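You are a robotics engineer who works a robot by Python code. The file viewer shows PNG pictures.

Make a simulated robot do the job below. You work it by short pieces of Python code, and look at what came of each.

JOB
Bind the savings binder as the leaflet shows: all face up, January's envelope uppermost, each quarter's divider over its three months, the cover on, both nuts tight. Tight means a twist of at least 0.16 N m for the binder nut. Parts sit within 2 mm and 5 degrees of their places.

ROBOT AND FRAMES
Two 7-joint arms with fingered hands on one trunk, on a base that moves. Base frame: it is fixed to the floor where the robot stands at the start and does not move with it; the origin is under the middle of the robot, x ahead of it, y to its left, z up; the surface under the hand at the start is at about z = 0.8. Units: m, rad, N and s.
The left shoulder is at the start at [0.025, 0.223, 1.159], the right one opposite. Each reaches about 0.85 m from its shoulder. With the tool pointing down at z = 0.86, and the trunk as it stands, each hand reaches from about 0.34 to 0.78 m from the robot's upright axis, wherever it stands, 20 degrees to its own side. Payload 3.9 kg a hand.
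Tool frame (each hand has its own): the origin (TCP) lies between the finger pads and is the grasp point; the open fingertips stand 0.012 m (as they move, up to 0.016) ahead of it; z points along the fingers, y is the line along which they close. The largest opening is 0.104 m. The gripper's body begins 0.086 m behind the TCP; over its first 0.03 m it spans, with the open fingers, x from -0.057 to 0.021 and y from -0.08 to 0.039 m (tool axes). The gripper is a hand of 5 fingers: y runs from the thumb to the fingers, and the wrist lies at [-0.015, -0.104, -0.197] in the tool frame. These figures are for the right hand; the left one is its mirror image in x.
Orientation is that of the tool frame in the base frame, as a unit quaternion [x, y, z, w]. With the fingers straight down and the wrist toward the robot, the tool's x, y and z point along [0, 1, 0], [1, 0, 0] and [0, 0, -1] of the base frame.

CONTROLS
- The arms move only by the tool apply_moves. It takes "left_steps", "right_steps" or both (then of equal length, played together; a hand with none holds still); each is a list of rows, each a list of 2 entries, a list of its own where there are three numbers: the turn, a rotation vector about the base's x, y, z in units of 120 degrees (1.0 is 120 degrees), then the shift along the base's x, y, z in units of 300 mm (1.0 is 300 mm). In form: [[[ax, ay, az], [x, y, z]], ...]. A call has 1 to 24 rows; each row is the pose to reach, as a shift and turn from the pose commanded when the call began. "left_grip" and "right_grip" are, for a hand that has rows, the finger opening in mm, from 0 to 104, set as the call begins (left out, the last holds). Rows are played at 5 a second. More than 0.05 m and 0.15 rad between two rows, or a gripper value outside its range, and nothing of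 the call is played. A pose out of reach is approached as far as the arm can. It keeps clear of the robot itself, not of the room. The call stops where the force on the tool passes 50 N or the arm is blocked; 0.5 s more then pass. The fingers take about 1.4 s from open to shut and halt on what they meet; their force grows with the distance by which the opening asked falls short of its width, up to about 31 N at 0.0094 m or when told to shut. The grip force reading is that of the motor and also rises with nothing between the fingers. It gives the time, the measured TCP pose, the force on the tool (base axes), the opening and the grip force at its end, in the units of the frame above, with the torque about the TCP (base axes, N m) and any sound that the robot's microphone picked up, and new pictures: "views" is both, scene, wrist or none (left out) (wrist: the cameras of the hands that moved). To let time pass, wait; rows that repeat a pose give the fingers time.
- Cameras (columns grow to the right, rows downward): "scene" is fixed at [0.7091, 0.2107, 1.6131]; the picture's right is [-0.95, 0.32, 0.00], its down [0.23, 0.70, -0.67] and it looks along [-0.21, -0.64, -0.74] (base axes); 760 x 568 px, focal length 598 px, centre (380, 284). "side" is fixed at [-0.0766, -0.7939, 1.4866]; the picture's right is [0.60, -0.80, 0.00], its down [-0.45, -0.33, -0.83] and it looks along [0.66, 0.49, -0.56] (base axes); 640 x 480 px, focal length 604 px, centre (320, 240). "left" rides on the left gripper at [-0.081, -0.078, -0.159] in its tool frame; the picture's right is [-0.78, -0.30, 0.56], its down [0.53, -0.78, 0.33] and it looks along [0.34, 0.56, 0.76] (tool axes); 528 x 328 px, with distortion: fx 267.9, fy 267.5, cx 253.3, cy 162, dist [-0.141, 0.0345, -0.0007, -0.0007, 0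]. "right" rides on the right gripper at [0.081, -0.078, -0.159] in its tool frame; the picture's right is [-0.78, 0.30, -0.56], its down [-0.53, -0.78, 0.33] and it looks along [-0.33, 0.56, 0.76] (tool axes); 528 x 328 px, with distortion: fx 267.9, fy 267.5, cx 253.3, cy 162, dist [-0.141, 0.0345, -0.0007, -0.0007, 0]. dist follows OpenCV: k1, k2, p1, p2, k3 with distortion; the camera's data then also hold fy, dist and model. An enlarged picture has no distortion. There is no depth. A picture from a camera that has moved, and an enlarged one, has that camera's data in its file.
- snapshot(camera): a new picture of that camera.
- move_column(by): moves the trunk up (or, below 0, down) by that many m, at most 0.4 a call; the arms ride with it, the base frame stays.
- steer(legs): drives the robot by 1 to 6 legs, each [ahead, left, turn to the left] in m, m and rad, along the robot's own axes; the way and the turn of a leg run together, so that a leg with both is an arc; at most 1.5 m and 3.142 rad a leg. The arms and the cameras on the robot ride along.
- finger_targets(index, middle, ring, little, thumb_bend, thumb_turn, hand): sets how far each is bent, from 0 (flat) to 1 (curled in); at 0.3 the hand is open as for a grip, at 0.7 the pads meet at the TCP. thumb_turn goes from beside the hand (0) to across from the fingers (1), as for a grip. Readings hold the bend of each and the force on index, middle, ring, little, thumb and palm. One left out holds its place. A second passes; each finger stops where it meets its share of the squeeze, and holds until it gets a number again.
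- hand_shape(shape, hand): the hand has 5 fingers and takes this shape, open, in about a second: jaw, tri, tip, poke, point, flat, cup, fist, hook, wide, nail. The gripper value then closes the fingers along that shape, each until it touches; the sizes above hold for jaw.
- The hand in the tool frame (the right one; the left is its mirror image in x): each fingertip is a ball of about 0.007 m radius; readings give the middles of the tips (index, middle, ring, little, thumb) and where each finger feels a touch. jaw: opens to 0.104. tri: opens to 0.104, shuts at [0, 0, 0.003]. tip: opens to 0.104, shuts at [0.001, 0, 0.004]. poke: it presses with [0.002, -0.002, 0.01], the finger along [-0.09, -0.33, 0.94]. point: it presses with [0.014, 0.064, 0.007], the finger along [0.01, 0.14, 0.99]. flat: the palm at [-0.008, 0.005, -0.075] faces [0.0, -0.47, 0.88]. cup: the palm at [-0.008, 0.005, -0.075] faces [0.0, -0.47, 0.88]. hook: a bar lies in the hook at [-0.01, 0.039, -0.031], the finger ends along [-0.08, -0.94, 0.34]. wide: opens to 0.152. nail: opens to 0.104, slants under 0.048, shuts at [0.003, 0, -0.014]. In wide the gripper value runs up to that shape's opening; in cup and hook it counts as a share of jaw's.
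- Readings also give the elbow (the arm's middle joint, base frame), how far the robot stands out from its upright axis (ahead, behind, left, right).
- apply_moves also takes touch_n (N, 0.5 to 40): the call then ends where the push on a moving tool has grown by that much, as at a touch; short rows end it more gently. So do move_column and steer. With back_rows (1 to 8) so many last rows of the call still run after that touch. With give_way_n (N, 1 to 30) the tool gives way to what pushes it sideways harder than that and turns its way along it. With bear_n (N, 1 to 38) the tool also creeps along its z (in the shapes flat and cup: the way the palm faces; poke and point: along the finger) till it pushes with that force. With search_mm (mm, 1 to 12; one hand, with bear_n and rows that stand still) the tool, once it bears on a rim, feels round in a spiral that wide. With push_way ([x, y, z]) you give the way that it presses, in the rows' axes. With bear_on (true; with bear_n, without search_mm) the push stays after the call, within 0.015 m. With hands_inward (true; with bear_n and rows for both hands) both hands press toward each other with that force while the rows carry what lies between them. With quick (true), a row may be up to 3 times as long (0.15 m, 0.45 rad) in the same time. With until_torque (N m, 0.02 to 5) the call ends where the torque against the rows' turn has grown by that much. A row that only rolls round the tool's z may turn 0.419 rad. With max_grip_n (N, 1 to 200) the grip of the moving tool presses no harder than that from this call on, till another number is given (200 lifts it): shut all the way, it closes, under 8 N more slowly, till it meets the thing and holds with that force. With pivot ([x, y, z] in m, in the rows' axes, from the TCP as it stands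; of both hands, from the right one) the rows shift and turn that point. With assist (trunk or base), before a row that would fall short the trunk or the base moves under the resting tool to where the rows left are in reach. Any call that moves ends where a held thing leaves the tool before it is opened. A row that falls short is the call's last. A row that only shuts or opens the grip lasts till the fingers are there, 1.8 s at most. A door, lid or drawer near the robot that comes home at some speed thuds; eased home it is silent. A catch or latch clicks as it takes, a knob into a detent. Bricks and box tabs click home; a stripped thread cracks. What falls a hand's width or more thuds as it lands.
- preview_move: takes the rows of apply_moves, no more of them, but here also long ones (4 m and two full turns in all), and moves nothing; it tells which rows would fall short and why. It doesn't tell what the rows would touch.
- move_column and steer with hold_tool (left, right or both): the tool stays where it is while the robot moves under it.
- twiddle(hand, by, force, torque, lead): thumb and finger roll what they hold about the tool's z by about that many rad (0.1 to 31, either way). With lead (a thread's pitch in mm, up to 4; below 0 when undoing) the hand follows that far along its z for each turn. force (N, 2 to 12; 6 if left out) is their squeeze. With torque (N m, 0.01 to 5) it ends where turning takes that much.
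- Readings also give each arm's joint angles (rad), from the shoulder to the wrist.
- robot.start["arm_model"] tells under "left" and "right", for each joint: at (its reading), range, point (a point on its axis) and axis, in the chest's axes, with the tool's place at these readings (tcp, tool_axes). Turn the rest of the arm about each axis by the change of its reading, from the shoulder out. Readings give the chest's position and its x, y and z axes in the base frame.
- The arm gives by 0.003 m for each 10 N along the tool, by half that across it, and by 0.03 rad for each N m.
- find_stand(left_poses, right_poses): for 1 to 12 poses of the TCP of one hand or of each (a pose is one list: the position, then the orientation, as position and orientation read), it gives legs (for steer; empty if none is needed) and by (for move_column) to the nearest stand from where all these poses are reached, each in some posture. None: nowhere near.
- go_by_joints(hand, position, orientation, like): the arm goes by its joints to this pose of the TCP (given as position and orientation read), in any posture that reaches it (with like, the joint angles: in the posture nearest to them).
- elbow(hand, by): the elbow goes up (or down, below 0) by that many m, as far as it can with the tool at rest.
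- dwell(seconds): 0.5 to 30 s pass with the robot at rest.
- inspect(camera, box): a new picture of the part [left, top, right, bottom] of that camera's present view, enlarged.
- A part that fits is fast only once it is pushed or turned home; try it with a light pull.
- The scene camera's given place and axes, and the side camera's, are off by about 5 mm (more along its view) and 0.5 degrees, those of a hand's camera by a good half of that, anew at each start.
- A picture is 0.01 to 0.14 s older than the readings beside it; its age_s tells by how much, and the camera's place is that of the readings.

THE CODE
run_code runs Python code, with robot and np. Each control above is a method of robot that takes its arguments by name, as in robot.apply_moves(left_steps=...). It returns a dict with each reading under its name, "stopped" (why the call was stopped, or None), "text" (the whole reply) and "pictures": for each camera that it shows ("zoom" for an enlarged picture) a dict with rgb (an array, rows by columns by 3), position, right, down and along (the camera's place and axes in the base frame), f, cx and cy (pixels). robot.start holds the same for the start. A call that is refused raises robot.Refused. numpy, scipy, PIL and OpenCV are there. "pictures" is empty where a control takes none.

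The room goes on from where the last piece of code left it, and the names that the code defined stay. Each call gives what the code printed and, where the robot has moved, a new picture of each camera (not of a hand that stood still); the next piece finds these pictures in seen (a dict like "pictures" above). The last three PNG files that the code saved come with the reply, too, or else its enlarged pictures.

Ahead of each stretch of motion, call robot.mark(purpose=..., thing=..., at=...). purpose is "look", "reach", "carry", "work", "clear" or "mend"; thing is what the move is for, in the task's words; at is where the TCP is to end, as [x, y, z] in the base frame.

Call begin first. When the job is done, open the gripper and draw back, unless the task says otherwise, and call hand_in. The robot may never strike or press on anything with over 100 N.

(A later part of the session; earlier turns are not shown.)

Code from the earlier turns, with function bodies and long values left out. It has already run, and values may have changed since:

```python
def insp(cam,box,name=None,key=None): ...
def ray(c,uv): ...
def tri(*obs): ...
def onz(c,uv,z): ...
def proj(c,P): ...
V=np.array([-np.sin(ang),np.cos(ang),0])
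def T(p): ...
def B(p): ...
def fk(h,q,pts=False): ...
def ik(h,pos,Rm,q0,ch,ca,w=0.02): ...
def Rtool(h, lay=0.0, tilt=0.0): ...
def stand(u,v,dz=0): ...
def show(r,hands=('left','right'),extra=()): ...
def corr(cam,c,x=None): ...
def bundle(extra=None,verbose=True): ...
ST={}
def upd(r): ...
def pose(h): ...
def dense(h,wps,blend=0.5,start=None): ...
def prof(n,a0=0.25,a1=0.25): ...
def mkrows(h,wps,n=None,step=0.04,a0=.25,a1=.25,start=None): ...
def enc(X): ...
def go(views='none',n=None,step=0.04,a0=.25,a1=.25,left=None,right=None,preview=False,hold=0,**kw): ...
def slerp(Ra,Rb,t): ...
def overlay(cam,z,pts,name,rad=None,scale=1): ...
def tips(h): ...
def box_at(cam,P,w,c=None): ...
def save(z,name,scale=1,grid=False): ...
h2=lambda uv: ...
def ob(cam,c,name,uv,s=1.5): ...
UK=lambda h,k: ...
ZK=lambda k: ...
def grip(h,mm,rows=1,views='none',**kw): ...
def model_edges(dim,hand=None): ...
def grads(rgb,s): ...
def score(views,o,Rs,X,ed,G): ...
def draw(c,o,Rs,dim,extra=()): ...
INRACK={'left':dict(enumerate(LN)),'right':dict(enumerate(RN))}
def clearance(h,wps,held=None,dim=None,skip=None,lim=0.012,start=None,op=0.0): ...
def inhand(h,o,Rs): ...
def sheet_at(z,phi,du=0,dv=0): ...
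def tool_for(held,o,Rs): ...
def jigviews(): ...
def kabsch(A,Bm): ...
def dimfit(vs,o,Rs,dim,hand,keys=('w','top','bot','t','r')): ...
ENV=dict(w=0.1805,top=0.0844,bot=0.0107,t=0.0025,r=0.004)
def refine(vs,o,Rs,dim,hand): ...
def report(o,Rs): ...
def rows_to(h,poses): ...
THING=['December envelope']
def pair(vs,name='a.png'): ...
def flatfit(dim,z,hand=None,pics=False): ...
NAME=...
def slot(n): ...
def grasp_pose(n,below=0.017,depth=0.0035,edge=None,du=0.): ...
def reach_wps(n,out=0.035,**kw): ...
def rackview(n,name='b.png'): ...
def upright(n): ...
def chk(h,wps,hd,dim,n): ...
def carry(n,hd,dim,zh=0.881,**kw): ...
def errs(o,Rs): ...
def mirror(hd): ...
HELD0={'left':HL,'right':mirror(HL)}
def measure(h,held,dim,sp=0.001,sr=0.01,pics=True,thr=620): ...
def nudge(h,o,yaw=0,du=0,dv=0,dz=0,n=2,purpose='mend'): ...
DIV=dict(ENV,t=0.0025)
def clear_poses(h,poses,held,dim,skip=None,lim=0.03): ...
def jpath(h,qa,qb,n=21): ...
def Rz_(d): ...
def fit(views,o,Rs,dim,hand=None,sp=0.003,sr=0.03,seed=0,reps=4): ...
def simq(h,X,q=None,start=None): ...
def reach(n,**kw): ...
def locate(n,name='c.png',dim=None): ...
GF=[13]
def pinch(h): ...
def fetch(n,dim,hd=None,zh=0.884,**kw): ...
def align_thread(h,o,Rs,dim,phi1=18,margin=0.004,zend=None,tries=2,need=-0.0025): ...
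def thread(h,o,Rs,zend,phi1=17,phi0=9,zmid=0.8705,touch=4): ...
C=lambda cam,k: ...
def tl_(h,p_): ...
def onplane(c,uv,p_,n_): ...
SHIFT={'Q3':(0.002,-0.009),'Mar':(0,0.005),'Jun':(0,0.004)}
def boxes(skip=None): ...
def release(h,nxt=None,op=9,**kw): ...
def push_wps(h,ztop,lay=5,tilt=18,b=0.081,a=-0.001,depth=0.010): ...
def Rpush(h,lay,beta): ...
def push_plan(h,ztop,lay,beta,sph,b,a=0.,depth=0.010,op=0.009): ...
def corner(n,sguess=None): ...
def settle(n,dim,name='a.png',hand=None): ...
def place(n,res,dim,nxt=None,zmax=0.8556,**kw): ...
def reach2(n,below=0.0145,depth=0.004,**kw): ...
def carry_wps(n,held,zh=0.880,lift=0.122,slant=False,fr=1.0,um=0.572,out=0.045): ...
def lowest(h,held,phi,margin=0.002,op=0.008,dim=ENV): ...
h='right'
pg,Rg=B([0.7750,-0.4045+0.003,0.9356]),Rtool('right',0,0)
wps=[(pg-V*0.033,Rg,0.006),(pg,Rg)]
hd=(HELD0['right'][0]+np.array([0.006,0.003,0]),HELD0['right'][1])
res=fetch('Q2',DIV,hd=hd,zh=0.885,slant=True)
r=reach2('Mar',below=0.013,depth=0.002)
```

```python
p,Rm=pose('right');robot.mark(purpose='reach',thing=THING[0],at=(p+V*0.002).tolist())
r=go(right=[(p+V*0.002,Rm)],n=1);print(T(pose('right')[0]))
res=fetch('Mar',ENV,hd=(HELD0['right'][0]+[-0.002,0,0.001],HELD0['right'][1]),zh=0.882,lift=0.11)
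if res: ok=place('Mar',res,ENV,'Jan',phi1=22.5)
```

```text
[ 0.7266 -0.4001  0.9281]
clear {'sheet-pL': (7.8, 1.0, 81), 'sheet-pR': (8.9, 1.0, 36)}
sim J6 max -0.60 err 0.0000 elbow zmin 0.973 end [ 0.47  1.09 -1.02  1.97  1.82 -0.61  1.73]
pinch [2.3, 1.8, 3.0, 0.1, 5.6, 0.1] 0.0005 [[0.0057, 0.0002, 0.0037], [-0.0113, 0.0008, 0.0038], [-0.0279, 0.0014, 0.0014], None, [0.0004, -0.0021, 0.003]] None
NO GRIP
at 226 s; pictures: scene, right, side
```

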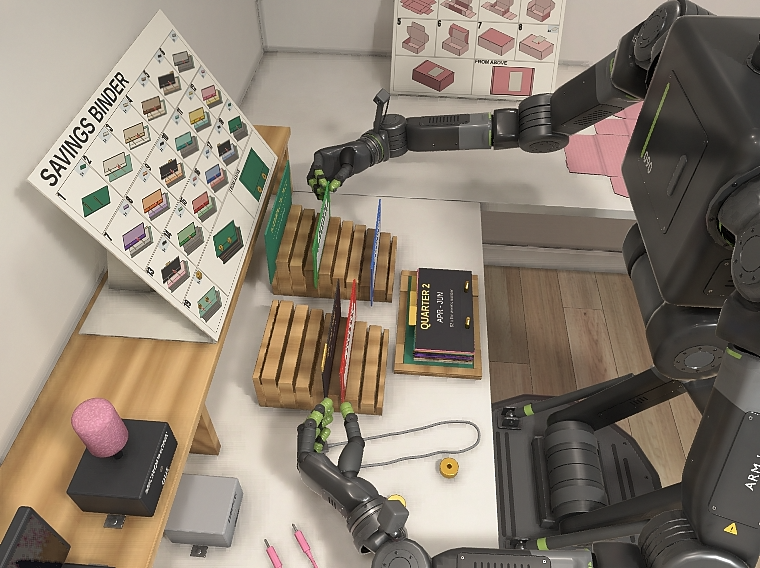

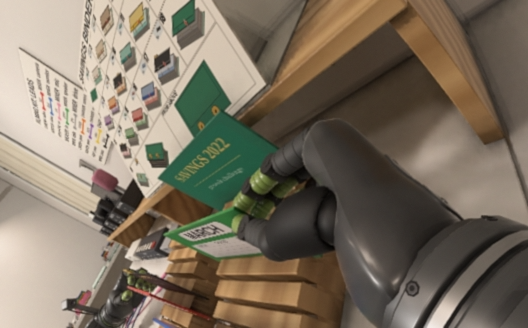

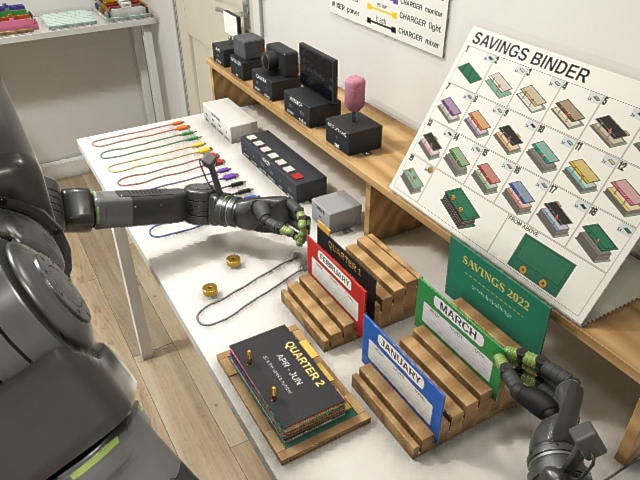

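```python
print(ST['right_grip_force'])
r=upd(robot.apply_moves(right_steps=[[[0,0,0],[0,0,0]]]));print(r['right_finger forces'],r['right_grip_force'],r.get('right_touch'))
def fetch(n,dim,hd=None,zh=0.884,pinched=False,**kw):
    h,k=slot(n);hd=HELD0[h] if hd is None else hd
    _,wps=carry_wps(n,hd,zh,**kw);c=chk(h,wps,upright(n),dim,n);print('clear',c)
    if any(v[0]<2 and not (k_.startswith('hand') and v[1]<0.2 and v[2] in(6,19)) for k_,v in c.items() if k_ not in('sheet-pL','sheet-pR')): print('PATH TIGHT');return None
    Q=simq(h,mkrows(h,wps,None,0.038,.28,.22))
    if Q[:,5].max()>-0.2 or Q[:,7].max()>0.001: print('WRIST RISK');return None
    if not pinched and not pinch(h): print('NO GRIP');return None
    del INRACK[h][k]
    r=carry(n,hd,dim,zh,**kw);print(r[h+'_fingertips'])
    o,Rs=measure(h,hd,dim,0.003,0.03,thr=550);print(inhand(h,o,Rs))
    return o,Rs
if r['right_finger forces'][4]>8:
    res=fetch('Mar',ENV,hd=(HELD0['right'][0]+[-0.002,0,0.001],HELD0['right'][1]),zh=0.882,lift=0.11,pinched=True)
    if res: ok=place('Mar',res,ENV,'Jan',phi1=22.5)
```

```text
13.5
[5.5, 4.5, 3.6, 0.0, 12.2, 0.0] 12.7 [[0.0053, 0.002, 0.0044], [-0.0115, 0.0024, 0.004], [-0.0272, 0.0019, 0.0018], None, [0.0005, -0.0009, 0.003]]
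clear {'sheet-pL': (8.7, 1.0, 81), 'sheet-pR': (9.5, 1.0, 36)}
sim J6 max -0.60 err 0.0000 elbow zmin 0.973 end [ 0.47  1.09 -1.02  1.97  1.82 -0.61  1.73]
t 231.1 stopped None
right T [ 0.5386 -0.2858  0.8943] q [0.7, -0.058, 0.23, -0.673] F [ 0.1 -0.4  0.2] M [ 0.01 -0.03 -0.01] open 0.0005 gf 13.1 ff [7.0, 3.3, 1.2, 0.0, 11.2, 0.0]
   j [0.489, 1.089, -1.038, 1.969, 1.81, -0.611, 1.754] elb [ 0.287 -0.687  1.077]
[[0.0054, 0.0024, 0.0043], [-0.0115, 0.0001, 0.003], [-0.026, -0.0025, 0.0], None, [-0.0008, -0.0015, 0.0022]]
[[0.0053, 0.0072, 0.0033], [-0.0108, 0.0054, 0.0023], [-0.0271, 0.0042, 0.0], [-0.0438, 0.0043, -0.0117], [0.0001, -0.0061, 0.0016]]
score 957 holes-posts mm L [-4.1  2.7 19.9] R [-3.5  2.7 20.4] phi 4.8 psi -0.4 yaw 0.5
(array([-0.0741, -0.0082,  0.0861]), array([[ 0.9866, -0.0245,  0.1615],
       [ 0.1618,  0.0135, -0.9867],
       [ 0.022 ,  0.9996,  0.0173]]))
score 979 holes-posts mm L [-0.  -1.3  2.7] R [ 0.3 -1.2  5.3] phi 9.3 psi -1.9 yaw 0.2
 in-hand change mm [-1.7  2.4  0.4] deg [-1.5 -0.7 -0.3] [0.0053, 0.0072, 0.0033]
zend 0.85
t 234.5 stopped None
right T [ 0.5364 -0.2903  0.8793] q [0.685, 0.046, 0.336, -0.645] F [-1.   0.1  0.1] M [-0.02  0.01 -0.02] open 0.0 gf 12.2 ff [7.3, 3.0, 0.9, 0.0, 11.4, 0.1]
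   j [0.281, 1.072, -0.939, 1.946, 1.932, -0.391, 1.279] elb [ 0.258 -0.685  1.059]
score 791 holes-posts mm L [ -0.6  -0.5 -13.9] R [ -0.7  -0.4 -14.7] phi 22.6 psi 0.6 yaw -0.1
threaded True
clear {}
sim J6 max -0.40 err 0.0000 elbow zmin 0.967 end [ 0.09  0.68 -0.14  1.26  2.43 -1.04 -0.29]
t 238.6 stopped None
right T [ 0.6311 -0.4477  0.8905] q [0.588, 0.392, 0.588, -0.393] F [ 0.1  0.5 -0.2] M [0.01 0.01 0.01] open 0.0087 gf 0.0 ff [0.0, 0.0, 0.0, 0.0, 0.0, 0.0]
   j [0.082, 0.691, -0.155, 1.276, 2.452, -1.025, -0.3] elb [ 0.242 -0.607  0.967]
lying: score 925 mid z 0.8432 holes-posts mm L [  0.3  -1.1 -21.9] R [ -0.3  -1.  -21.9] phi -0.0 psi -0.0 yaw -0.4
Mar stack top 0.8446 centre off [-0.  -1.3]
at 239 s; pictures: scene, right, side, c.png, a.png
```

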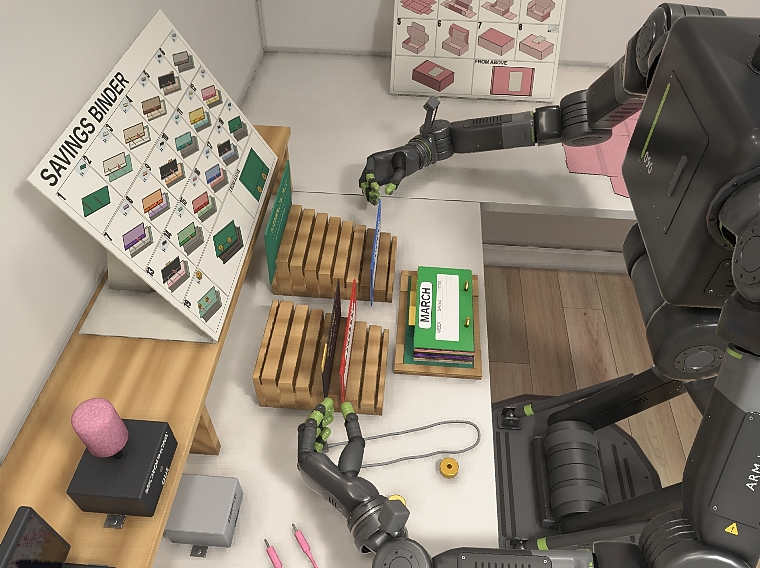

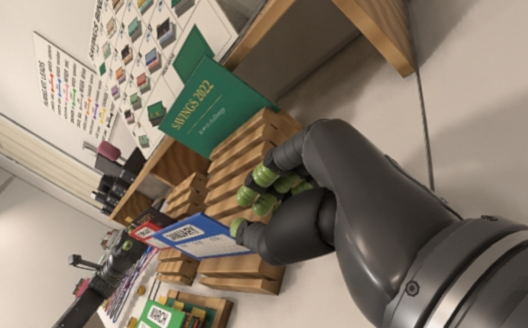

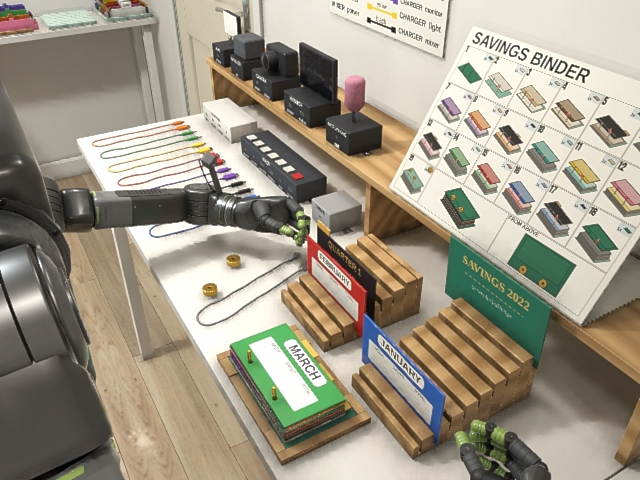

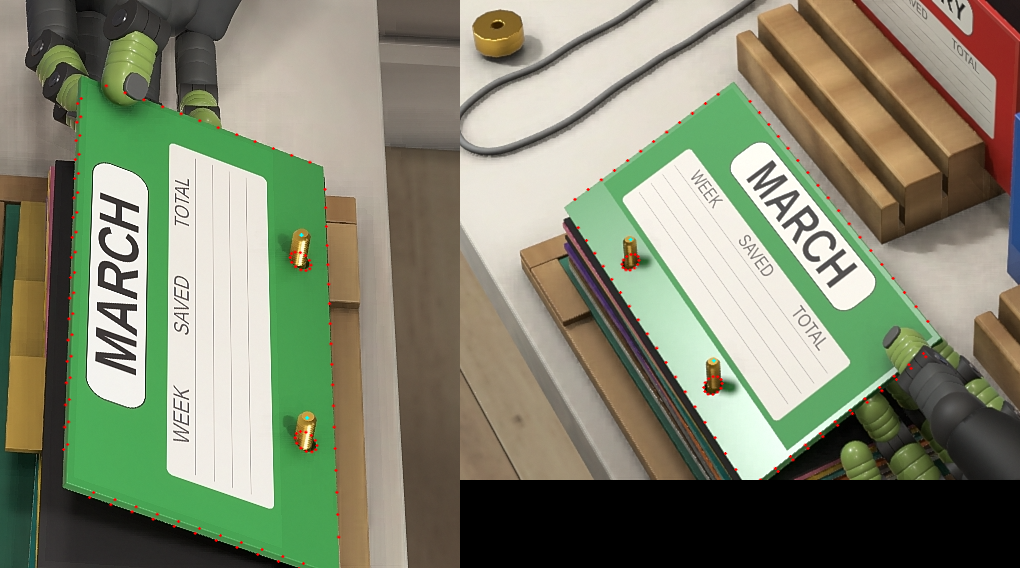

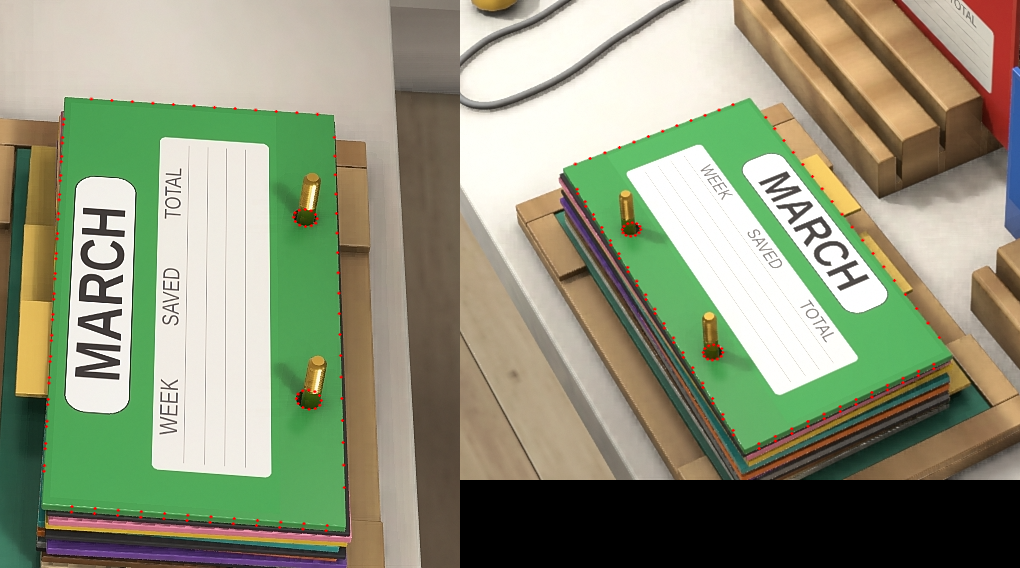

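```python
def pinch(h):
    r=grip(h,0,max_grip_n=GF[0])
    ff=r[h+'_finger forces'];print('pinch',ff,r[h+'_opening'],r.get(h+'_touch'),r['stopped'])
    return ff[0]>1.5 and ff[4]>4 and ff[1]>0.5 and ff[2]>0.5
r=reach2('Feb',below=0.013,depth=0.003)
```

```text
clear {'hand-Q1': (-8.0, 0.93, 6)}
sim J6 max -0.77 err 0.0000 elbow zmin 0.953 end [ 0.15  0.62 -0.32  1.43  2.38 -0.77 -0.23]
t 241.0 stopped None
left T [ 0.6565 -0.007   0.9041] q [-0.587, -0.395, 0.588, -0.391] F [-0.8  1.3  0.1] M [0.01 0.03 0.02] open 0.01 gf 0.0 ff [0.0, 1.6, 0.0, 0.0, 0.0, 0.1]
   j [0.141, 0.616, -0.302, 1.438, 2.363, -0.763, -0.22] elb [0.257 0.228 0.952]
err [-0.1429  0.52    0.5   ]
at 241 s; pictures: scene, left, side, b.png
```

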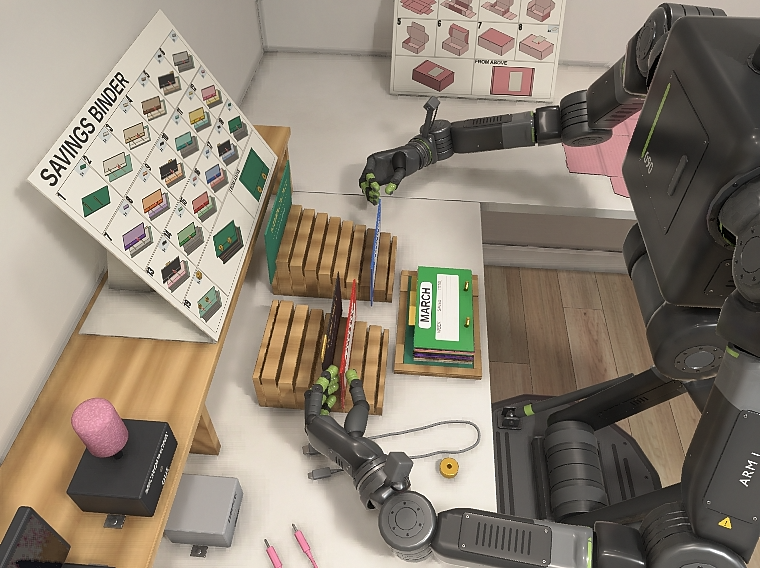

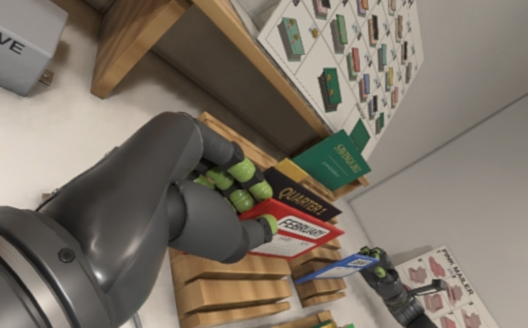

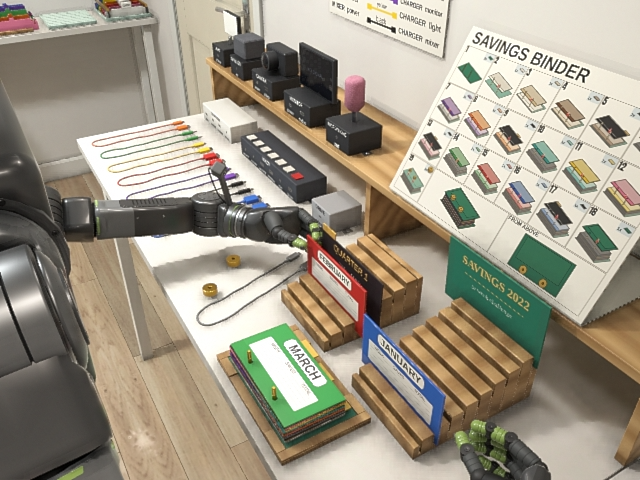

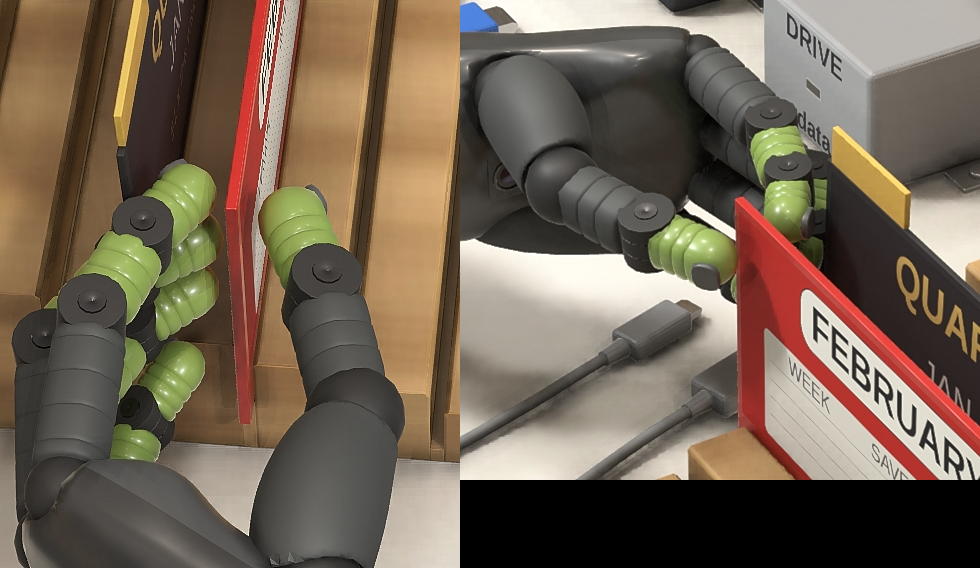

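```python
SHIFT['Q1']=(0.002,-0.016)
res=fetch('Feb',ENV,hd=(HELD0['left'][0]+[0,-0.001,0.001],HELD0['left'][1]),zh=0.882,lift=0.10)
if res: ok=place('Feb',res,ENV,'Q1',phi1=23,zmax=0.857)
```

```text
clear {'sheet-pL': (9.9, 1.0, 72), 'sheet-pR': (9.4, 1.0, 27)}
sim J6 max -0.34 err 0.0000 elbow zmin 0.955 end [ 0.71  1.03 -1.3   2.    1.66 -0.5   2.  ]
pinch [6.6, 3.3, 4.2, 0.1, 11.9, 0.0] 0.0 [[-0.0043, 0.0004, 0.0034], [0.0125, 0.0002, 0.0037], [0.0284, 0.0, 0.0005], None, [-0.0002, -0.0027, 0.0029]] None
t 247.5 stopped None
left T [ 0.5378 -0.1131  0.8918] q [-0.202, -0.675, 0.708, 0.054] F [-0.  -0.4 -0.3] M [-0.02  0.02 -0.04] open 0.0 gf 13.2 ff [8.2, 2.1, 1.9, 0.1, 11.8, 0.0]
   j [0.763, 1.045, -1.381, 1.998, 1.705, -0.463, 1.972] elb [0.331 0.315 1.089]
[[-0.0058, 0.0016, 0.0041], [0.0101, -0.0014, 0.0037], [0.0267, -0.0033, -0.0002], None, [0.0, -0.0014, 0.0026]]
[[-0.0062, 0.0061, 0.0039], [0.0109, 0.0047, 0.0046], [0.027, 0.0025, 0.0], [0.0433, 0.0023, -0.0127], [-0.0006, -0.0077, 0.003]]
score 935 holes-posts mm L [-3.1  0.2 21.9] R [-3.6  0.3 23.7] phi 4.0 psi -1.3 yaw -0.3
(array([ 0.0731, -0.0113,  0.0856]), array([[-0.9889, -0.0343, -0.1445],
       [ 0.1438,  0.0228, -0.9893],
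       [ 0.0372, -0.9992, -0.0176]]))
score 994 holes-posts mm L [-0.3  0.6  5.6] R [-0.4  0.6  5.7] phi 8.5 psi -0.1 yaw -0.1
 in-hand change mm [ 0.5 -0.6 -0.5] deg [ 0. -0.  0.] [-0.0062, 0.0061, 0.0039]
zend 0.854
t 251.5 stopped None
left T [ 0.5367 -0.1143  0.8817] q [-0.311, -0.636, 0.703, -0.068] F [-0.   0.5  0.1] M [ 0.    0.   -0.01] open 0.0 gf 13.2 ff [8.5, 1.7, 1.4, 0.0, 11.6, 0.0]
   j [0.668, 1.059, -1.408, 2.039, 1.229, -0.201, 2.084] elb [0.314 0.318 1.08 ]
score 815 holes-posts mm L [ -0.5  -0.5 -10.7] R [ -0.7  -0.4 -10.5] phi 22.6 psi -0.2 yaw -0.1
threaded True
clear {}
sim J6 max -0.19 err 0.0000 elbow zmin 0.964 end [ 0.24  0.64 -0.27  1.25  2.39 -0.92 -0.23]
WRIST RISK: short release
clear {}
t 253.9 stopped None
left T [ 0.5529 -0.0712  0.8873] q [-0.312, -0.636, 0.703, -0.068] F [0.1 0.6 0.4] M [-0.01  0.02  0.02] open 0.0084 gf 0.0 ff [0.1, 0.0, 0.0, 0.0, 0.1, 0.0]
   j [0.675, 1.138, -1.365, 1.974, 1.908, -0.241, 1.429] elb [0.304 0.329 1.102]
lying: score 883 mid z 0.8462 holes-posts mm L [ -1.1  -0.  -18.9] R [ -0.6   0.  -18.8] phi -0.1 psi -0.1 yaw 0.3
Feb stack top 0.8476 centre off [-0.8  0.2]
at 254 s; pictures: scene, left, side, c.png, a.png
```

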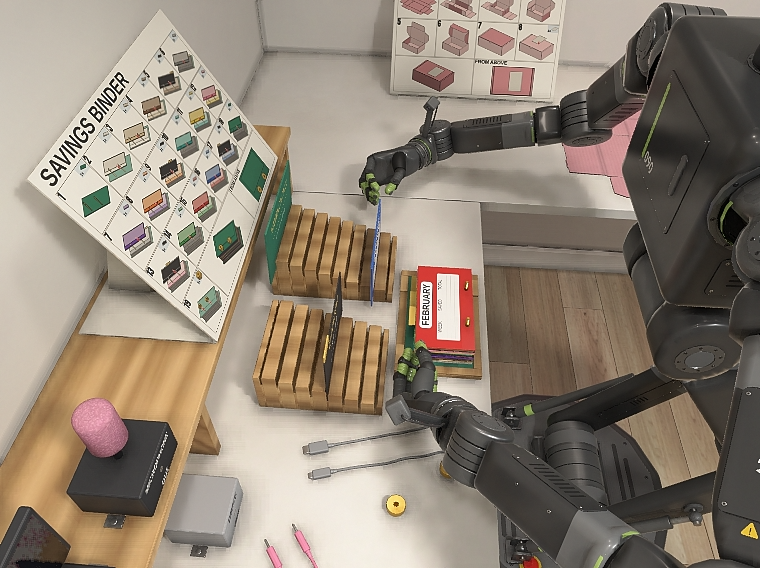

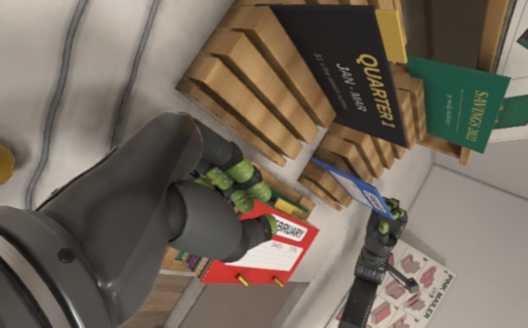

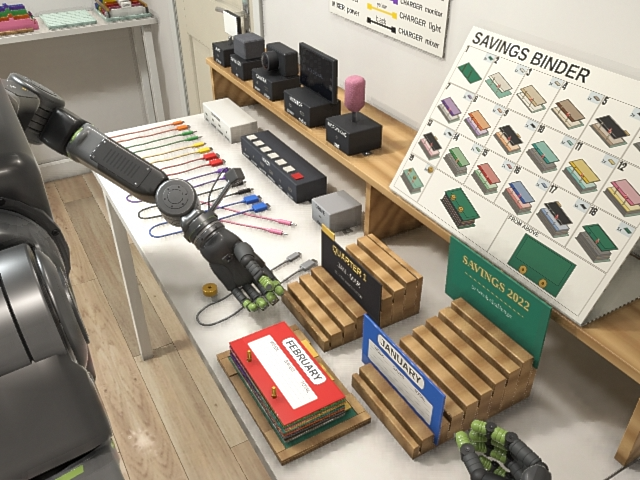

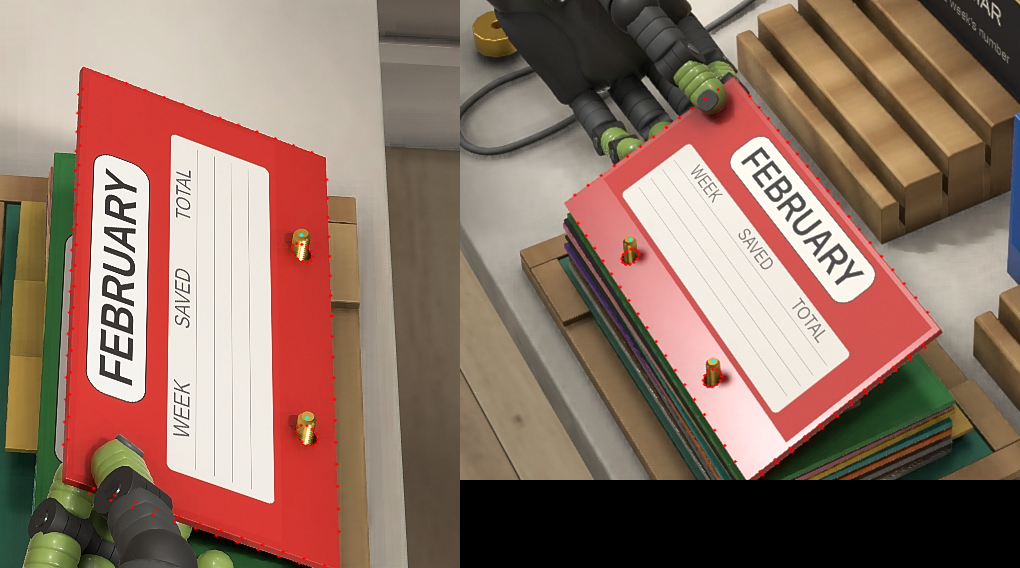

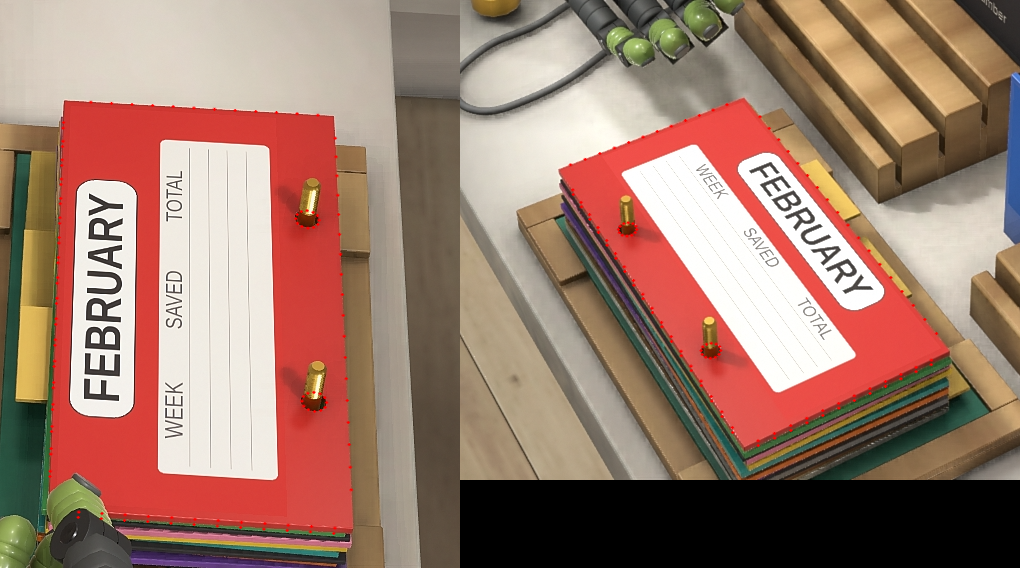

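```python
robot.mark(purpose='clear',thing=THING[0],at=B([0.682,0.03,0.911]).tolist())
r=upd(robot.elbow(hand='left',by=-0.11));show(r,('left',))
p,Rm=pose('left');Rg=Rtool('left',0,0)
wps=[(B([0.565,0.025,0.902]),slerp(Rm,Rg,0.5),0.04),(B([0.682,0.03,0.911]),Rg)]
c=clearance('left',wps,lim=0.01,op=0.009);print(c);Q=simq('left',mkrows('left',wps))
if Q[:,5].max()<-0.3 and not c:
    r=go(left=wps);show(r,('left',))
r=reach2('Jan',below=0.0125,depth=0.003)
```

```text
t 255.7 stopped None
left T [ 0.5546 -0.0718  0.8869] q [-0.31, -0.636, 0.703, -0.068] F [0.4 0.1 0.7] M [-0.02  0.    0.  ] open 0.0084 gf 0.0 ff [0.0, 0.0, 0.1, 0.0, 0.1, 0.0]
   j [0.002, 0.826, -0.428, 1.976, 1.478, -0.75, 1.564] elb [0.218 0.278 0.99 ]
{}
sim J6 max -0.70 err 0.0000 elbow zmin 0.932 end [ 0.21  0.44  0.    1.29  2.03 -1.04 -0.07]
t 258.2 stopped None
left T [0.6816 0.029  0.9102] q [-0.589, -0.39, 0.59, -0.391] F [-0.4  0.2  0.3] M [0.   0.   0.02] open 0.0084 gf 0.1 ff [0.0, 0.0, 0.1, 0.0, 0.0, 0.0]
   j [0.208, 0.452, -0.012, 1.285, 2.061, -1.042, -0.079] elb [0.277 0.188 0.932]
clear {}
sim J6 max -0.89 err 0.0000 elbow zmin 0.958 end [ 0.06  0.65 -0.2   1.41  2.41 -0.89 -0.27]
t 260.0 stopped None
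right T [ 0.6315 -0.3957  0.897 ] q [0.587, 0.392, 0.589, -0.393] F [-0.7  0.5 -0.9] M [0.03 0.01 0.02] open 0.0087 gf 0.2 ff [0.0, 0.0, 0.0, 0.1, 0.0, 0.0]
   j [0.058, 0.644, -0.192, 1.414, 2.389, -0.888, -0.253] elb [ 0.231 -0.597  0.957]
err [ 0.901  -0.0514  0.9   ]
at 260 s; pictures: scene, right, left, side, b.png
```

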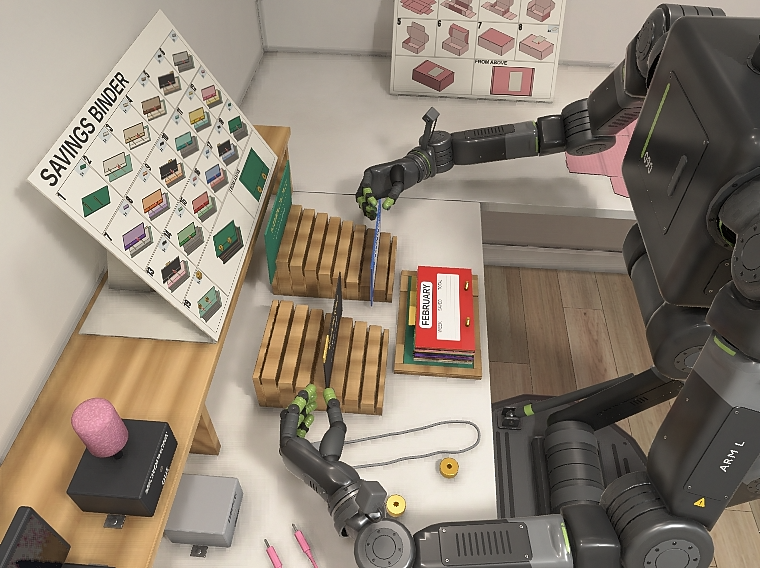

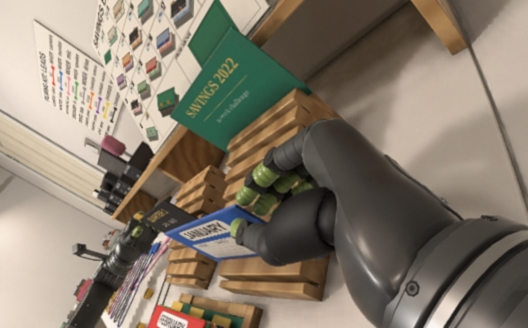

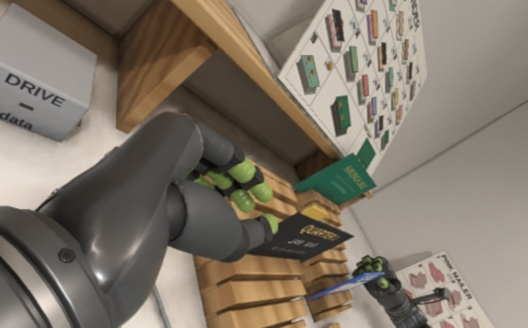

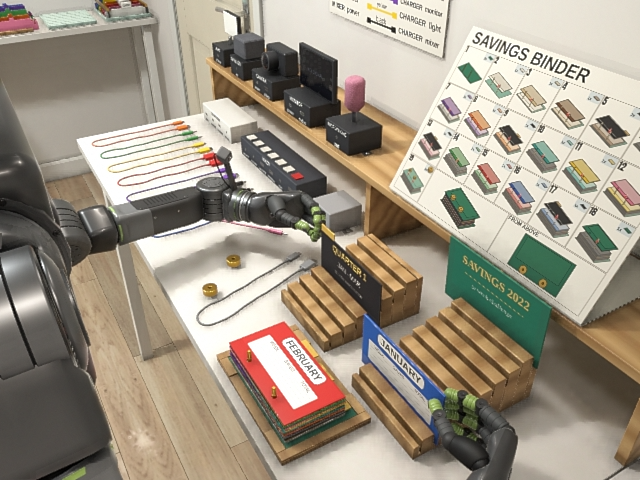

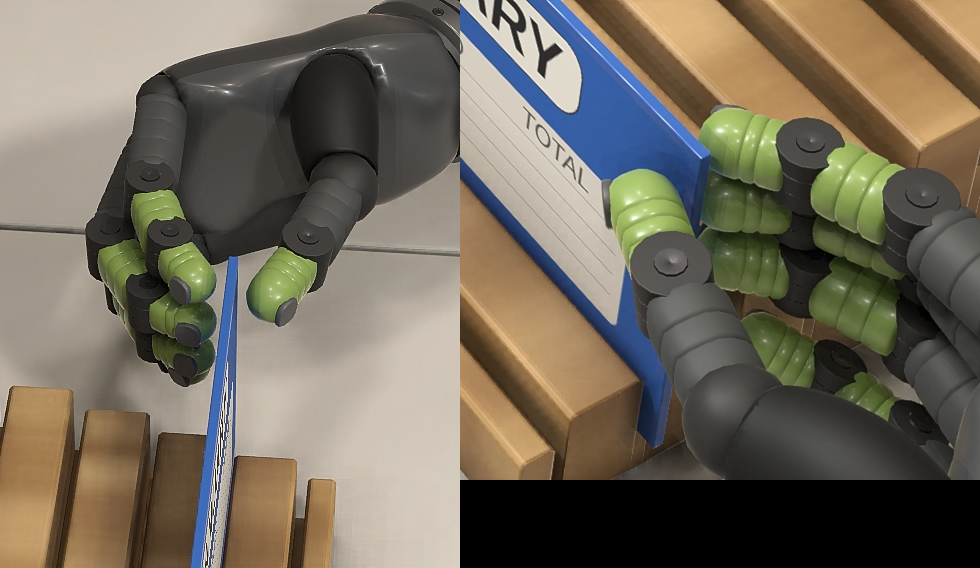

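```python
res=fetch('Jan',ENV,hd=(np.array([-0.0745,-0.006,0.0855]),HELD0['right'][1]),zh=0.882,lift=0.10)
if res: ok=place('Jan',res,ENV,None,phi1=24,zmax=0.8585)
```

```text
clear {'sheet-pL': (8.7, 1.0, 81), 'sheet-pR': (8.5, 1.0, 36)}
sim J6 max -0.48 err 0.0000 elbow zmin 0.959 end [ 0.46  1.09 -1.    1.96  1.82 -0.62  1.73]
pinch [3.9, 1.2, 2.5, 0.0, 7.0, 0.1] 0.0 [[0.0062, 0.0012, 0.0046], [-0.011, 0.001, 0.0031], [-0.0281, 0.0017, 0.0008], None, [0.0003, -0.0026, 0.003]] None
t 265.6 stopped None
right T [ 0.5411 -0.288   0.8924] q [0.7, -0.056, 0.233, -0.673] F [-0.1  0.1 -1.5] M [-0.02 -0.02  0.  ] open 0.0 gf 13.3 ff [8.3, 2.4, 1.2, 0.0, 11.7, 0.0]
   j [0.52, 1.1, -1.077, 1.965, 1.834, -0.588, 1.733] elb [ 0.291 -0.685  1.081]
[[0.0066, 0.0018, 0.0037], [-0.0102, 0.0006, 0.0027], [-0.0271, -0.0004, 0.0001], None, [-0.001, -0.0005, 0.0033]]
[[0.0046, 0.0067, 0.0041], [-0.0107, 0.0069, 0.0036], [-0.0284, 0.0057, 0.0001], [-0.0428, 0.0029, -0.0116], [0.0, -0.0056, 0.0033]]
score 998 holes-posts mm L [-1.6  0.5 11.2] R [-0.6  0.6 12.2] phi 10.8 psi -0.7 yaw 0.7
(array([-0.0756, -0.0022,  0.0859]), array([[ 0.9974, -0.031 ,  0.0653],
       [ 0.0659,  0.0187, -0.9976],
       [ 0.0297,  0.9993,  0.0207]]))
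score 1021 holes-posts mm L [1.1 0.9 7.2] R [0.7 1.  7. ] phi 9.1 psi 0.1 yaw -0.3
 in-hand change mm [ 0.2 -0.1  1.2] deg [-0.   0.1  0. ] [0.0046, 0.0067, 0.0041]
zend 0.8545
t 268.9 stopped None
right T [ 0.5368 -0.2908  0.8862] q [0.699, 0.022, 0.309, -0.644] F [-0.2 -0.1 -0.3] M [-0.04 -0.02 -0.03] open 0.0 gf 13.1 ff [8.4, 2.5, 1.1, 0.1, 11.8, 0.1]
   j [0.393, 1.11, -1.035, 1.988, 1.815, -0.407, 1.499] elb [ 0.271 -0.69   1.072]
score 833 holes-posts mm L [ -0.7  -0.5 -10.4] R [ -0.7  -0.4 -10.2] phi 23.3 psi -0.2 yaw -0.0
threaded True
clear {}
t 271.5 stopped None
right T [ 0.5538 -0.3321  0.8881] q [0.699, 0.021, 0.308, -0.645] F [-0.1  0.4  0. ] M [0.02 0.03 0.02] open 0.0081 gf 0.0 ff [0.0, 0.1, 0.0, 0.0, 0.0, 0.1]
   j [0.332, 1.148, -0.901, 1.897, 2.047, -0.524, 1.274] elb [ 0.258 -0.695  1.08 ]
lying: score 929 mid z 0.8492 holes-posts mm L [ -1.4  -0.7 -15.9] R [ -0.1  -0.6 -15.9] phi -0.2 psi -0.0 yaw 0.9
Jan stack top 0.8506 centre off [-0.7 -0.1]
at 271 s; pictures: scene, right, side, c.png, a.png
```

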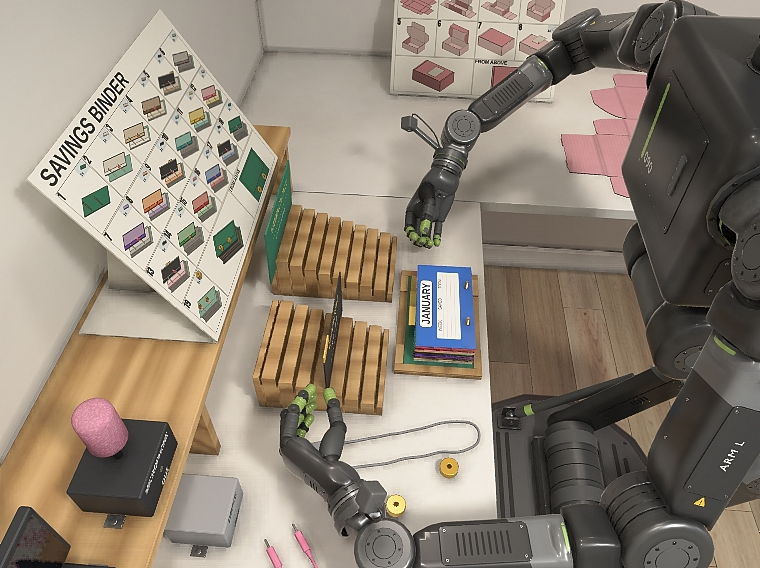

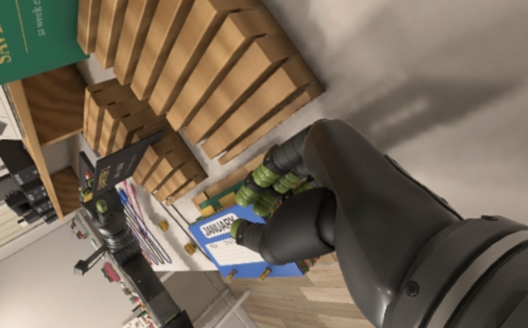

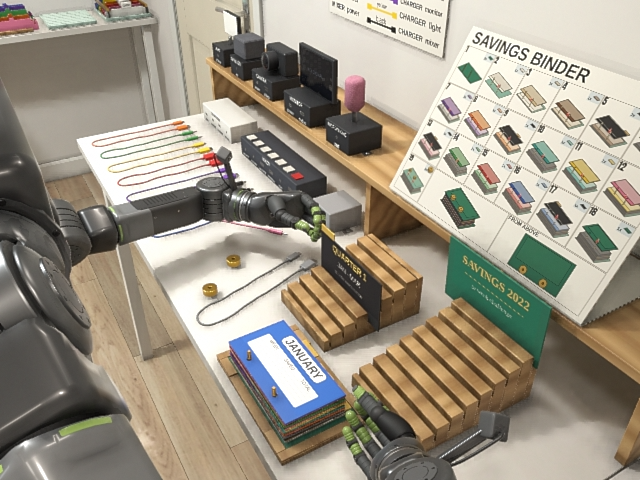

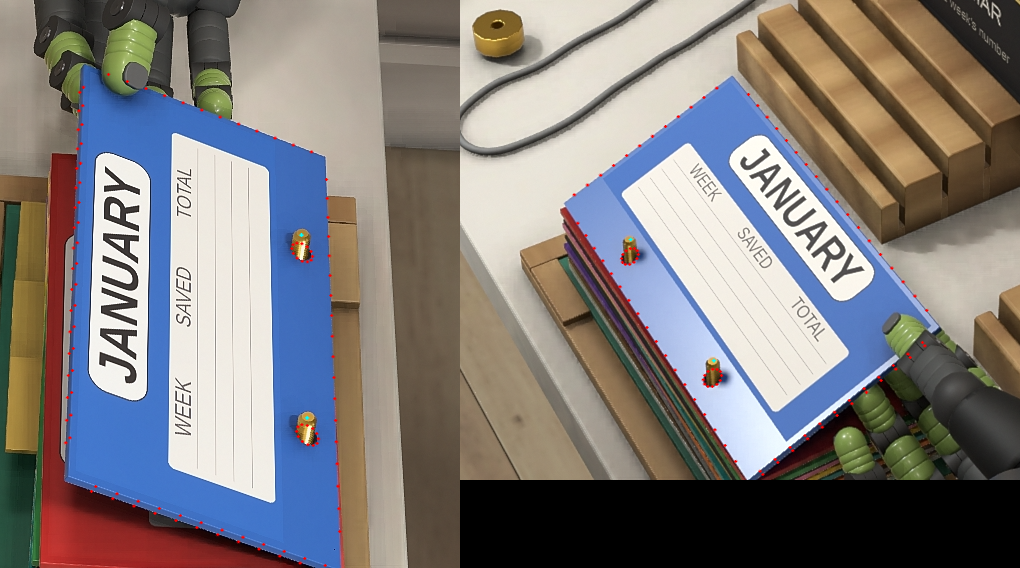

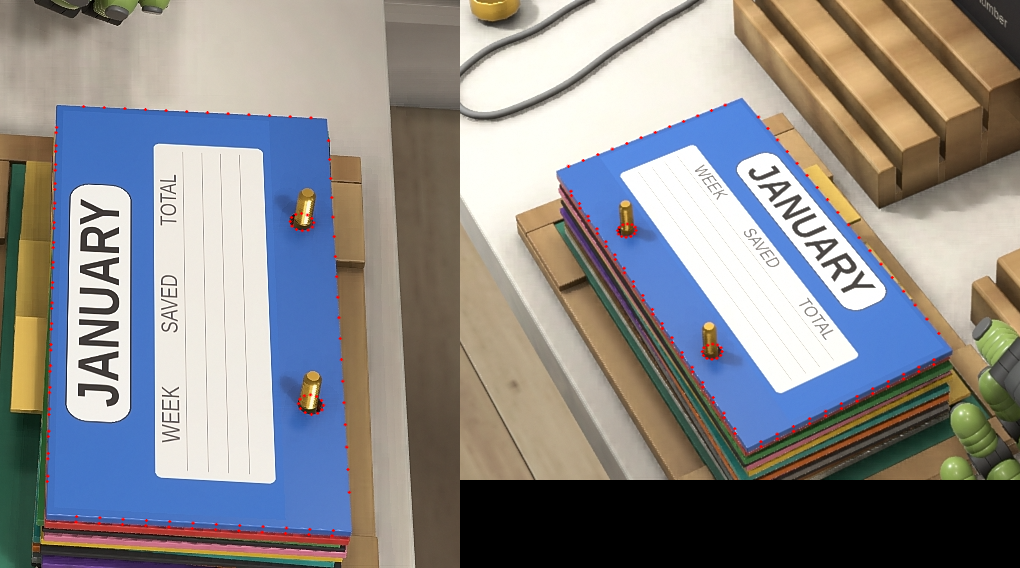

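```python
import inspect as _i
s=robot.snapshot(camera='scene'); s2=robot.snapshot(camera='side')
from PIL import Image
Image.fromarray(s['pictures']['scene']['rgb']).save('sc.png'); Image.fromarray(s2['pictures']['side']['rgb']).save('si.png')
```

```text
at 271 s; pictures: sc.png, si.png
```

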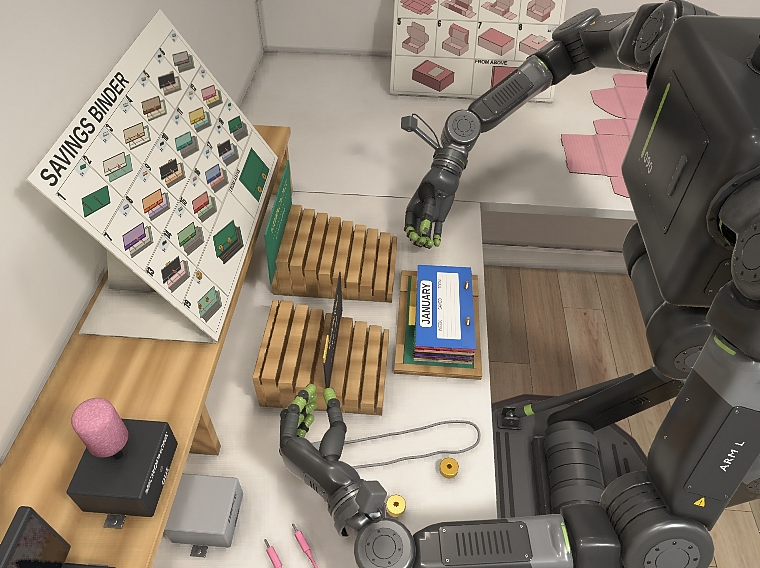

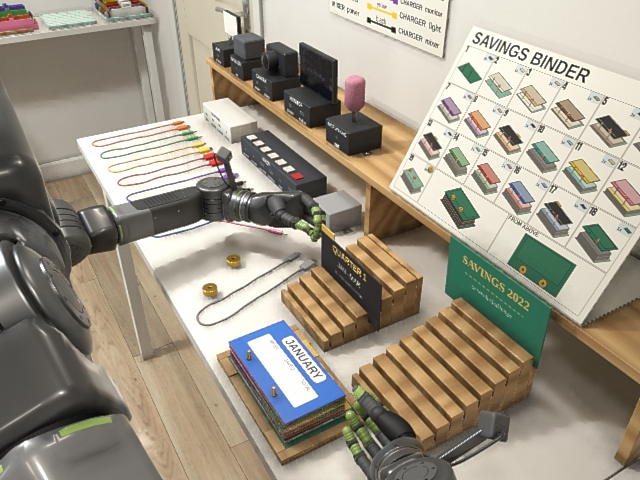

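```python
cQ=B([0.682,-0.10,0.90])
zs=insp('scene',box_at('scene',cQ,180),'a.png','q1s');zi=insp('side',box_at('side',cQ,160),'b.png','q1i')
sl=robot.snapshot(camera='left')['pictures']['left'];
zl=insp('left',box_at('left',B([0.682,-0.02,0.91]),200,sl),'c.png','q1l')
print(ZK(3),UK('left',3))
```

```text
0.9246 0.681
at 271 s; pictures: a.png, b.png, c.png
```

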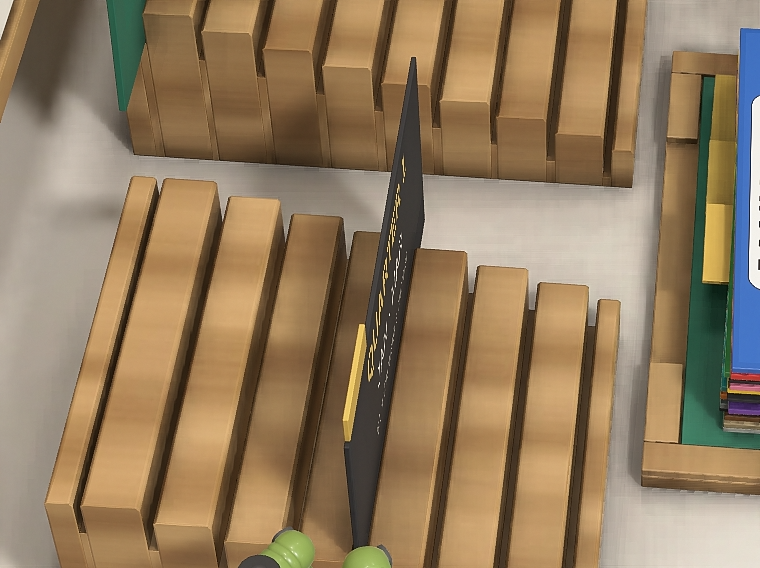

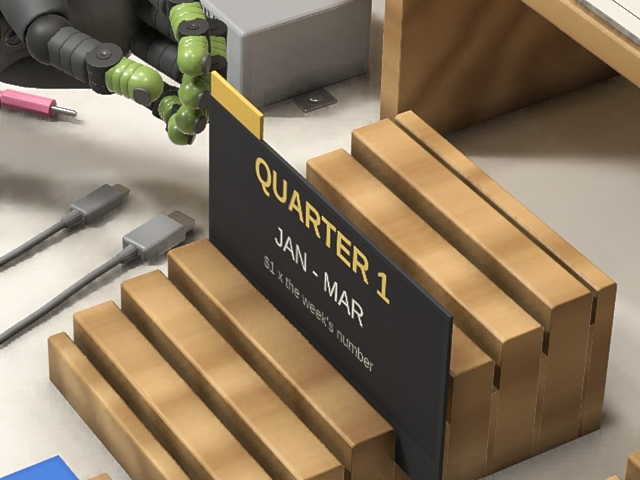

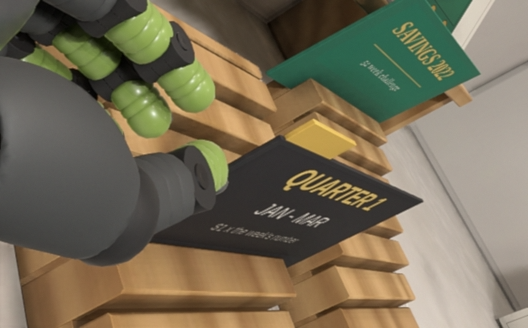

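```python
cs,ci=C('scene','q1s'),C('side','q1i')
for nm,a,b in (('top right',(414,57),(452,317)),('top left',(347,445),(210,103)),('tab left top',(346,421),(212,72)),('tab right top',(361,325),(264,113))):
    p,e=tri((cs,a),(ci,b));print(nm,T(p).round(4),e)
print(DIV)
```

```text
top right [ 0.68  -0.192  0.924] [0.0, 0.0]
top left [ 0.6803 -0.0142  0.9211] [0.0012, 0.0012]
tab left top [ 0.6806 -0.0137  0.9361] [0.0002, 0.0002]
tab right top [ 0.6815 -0.0533  0.9369] [0.0005, 0.0005]
{'w': 0.1805, 'top': 0.0844, 'bot': 0.0107, 't': 0.002, 'r': 0.004}
at 271 s; pictures: none, as the robot has not moved
```

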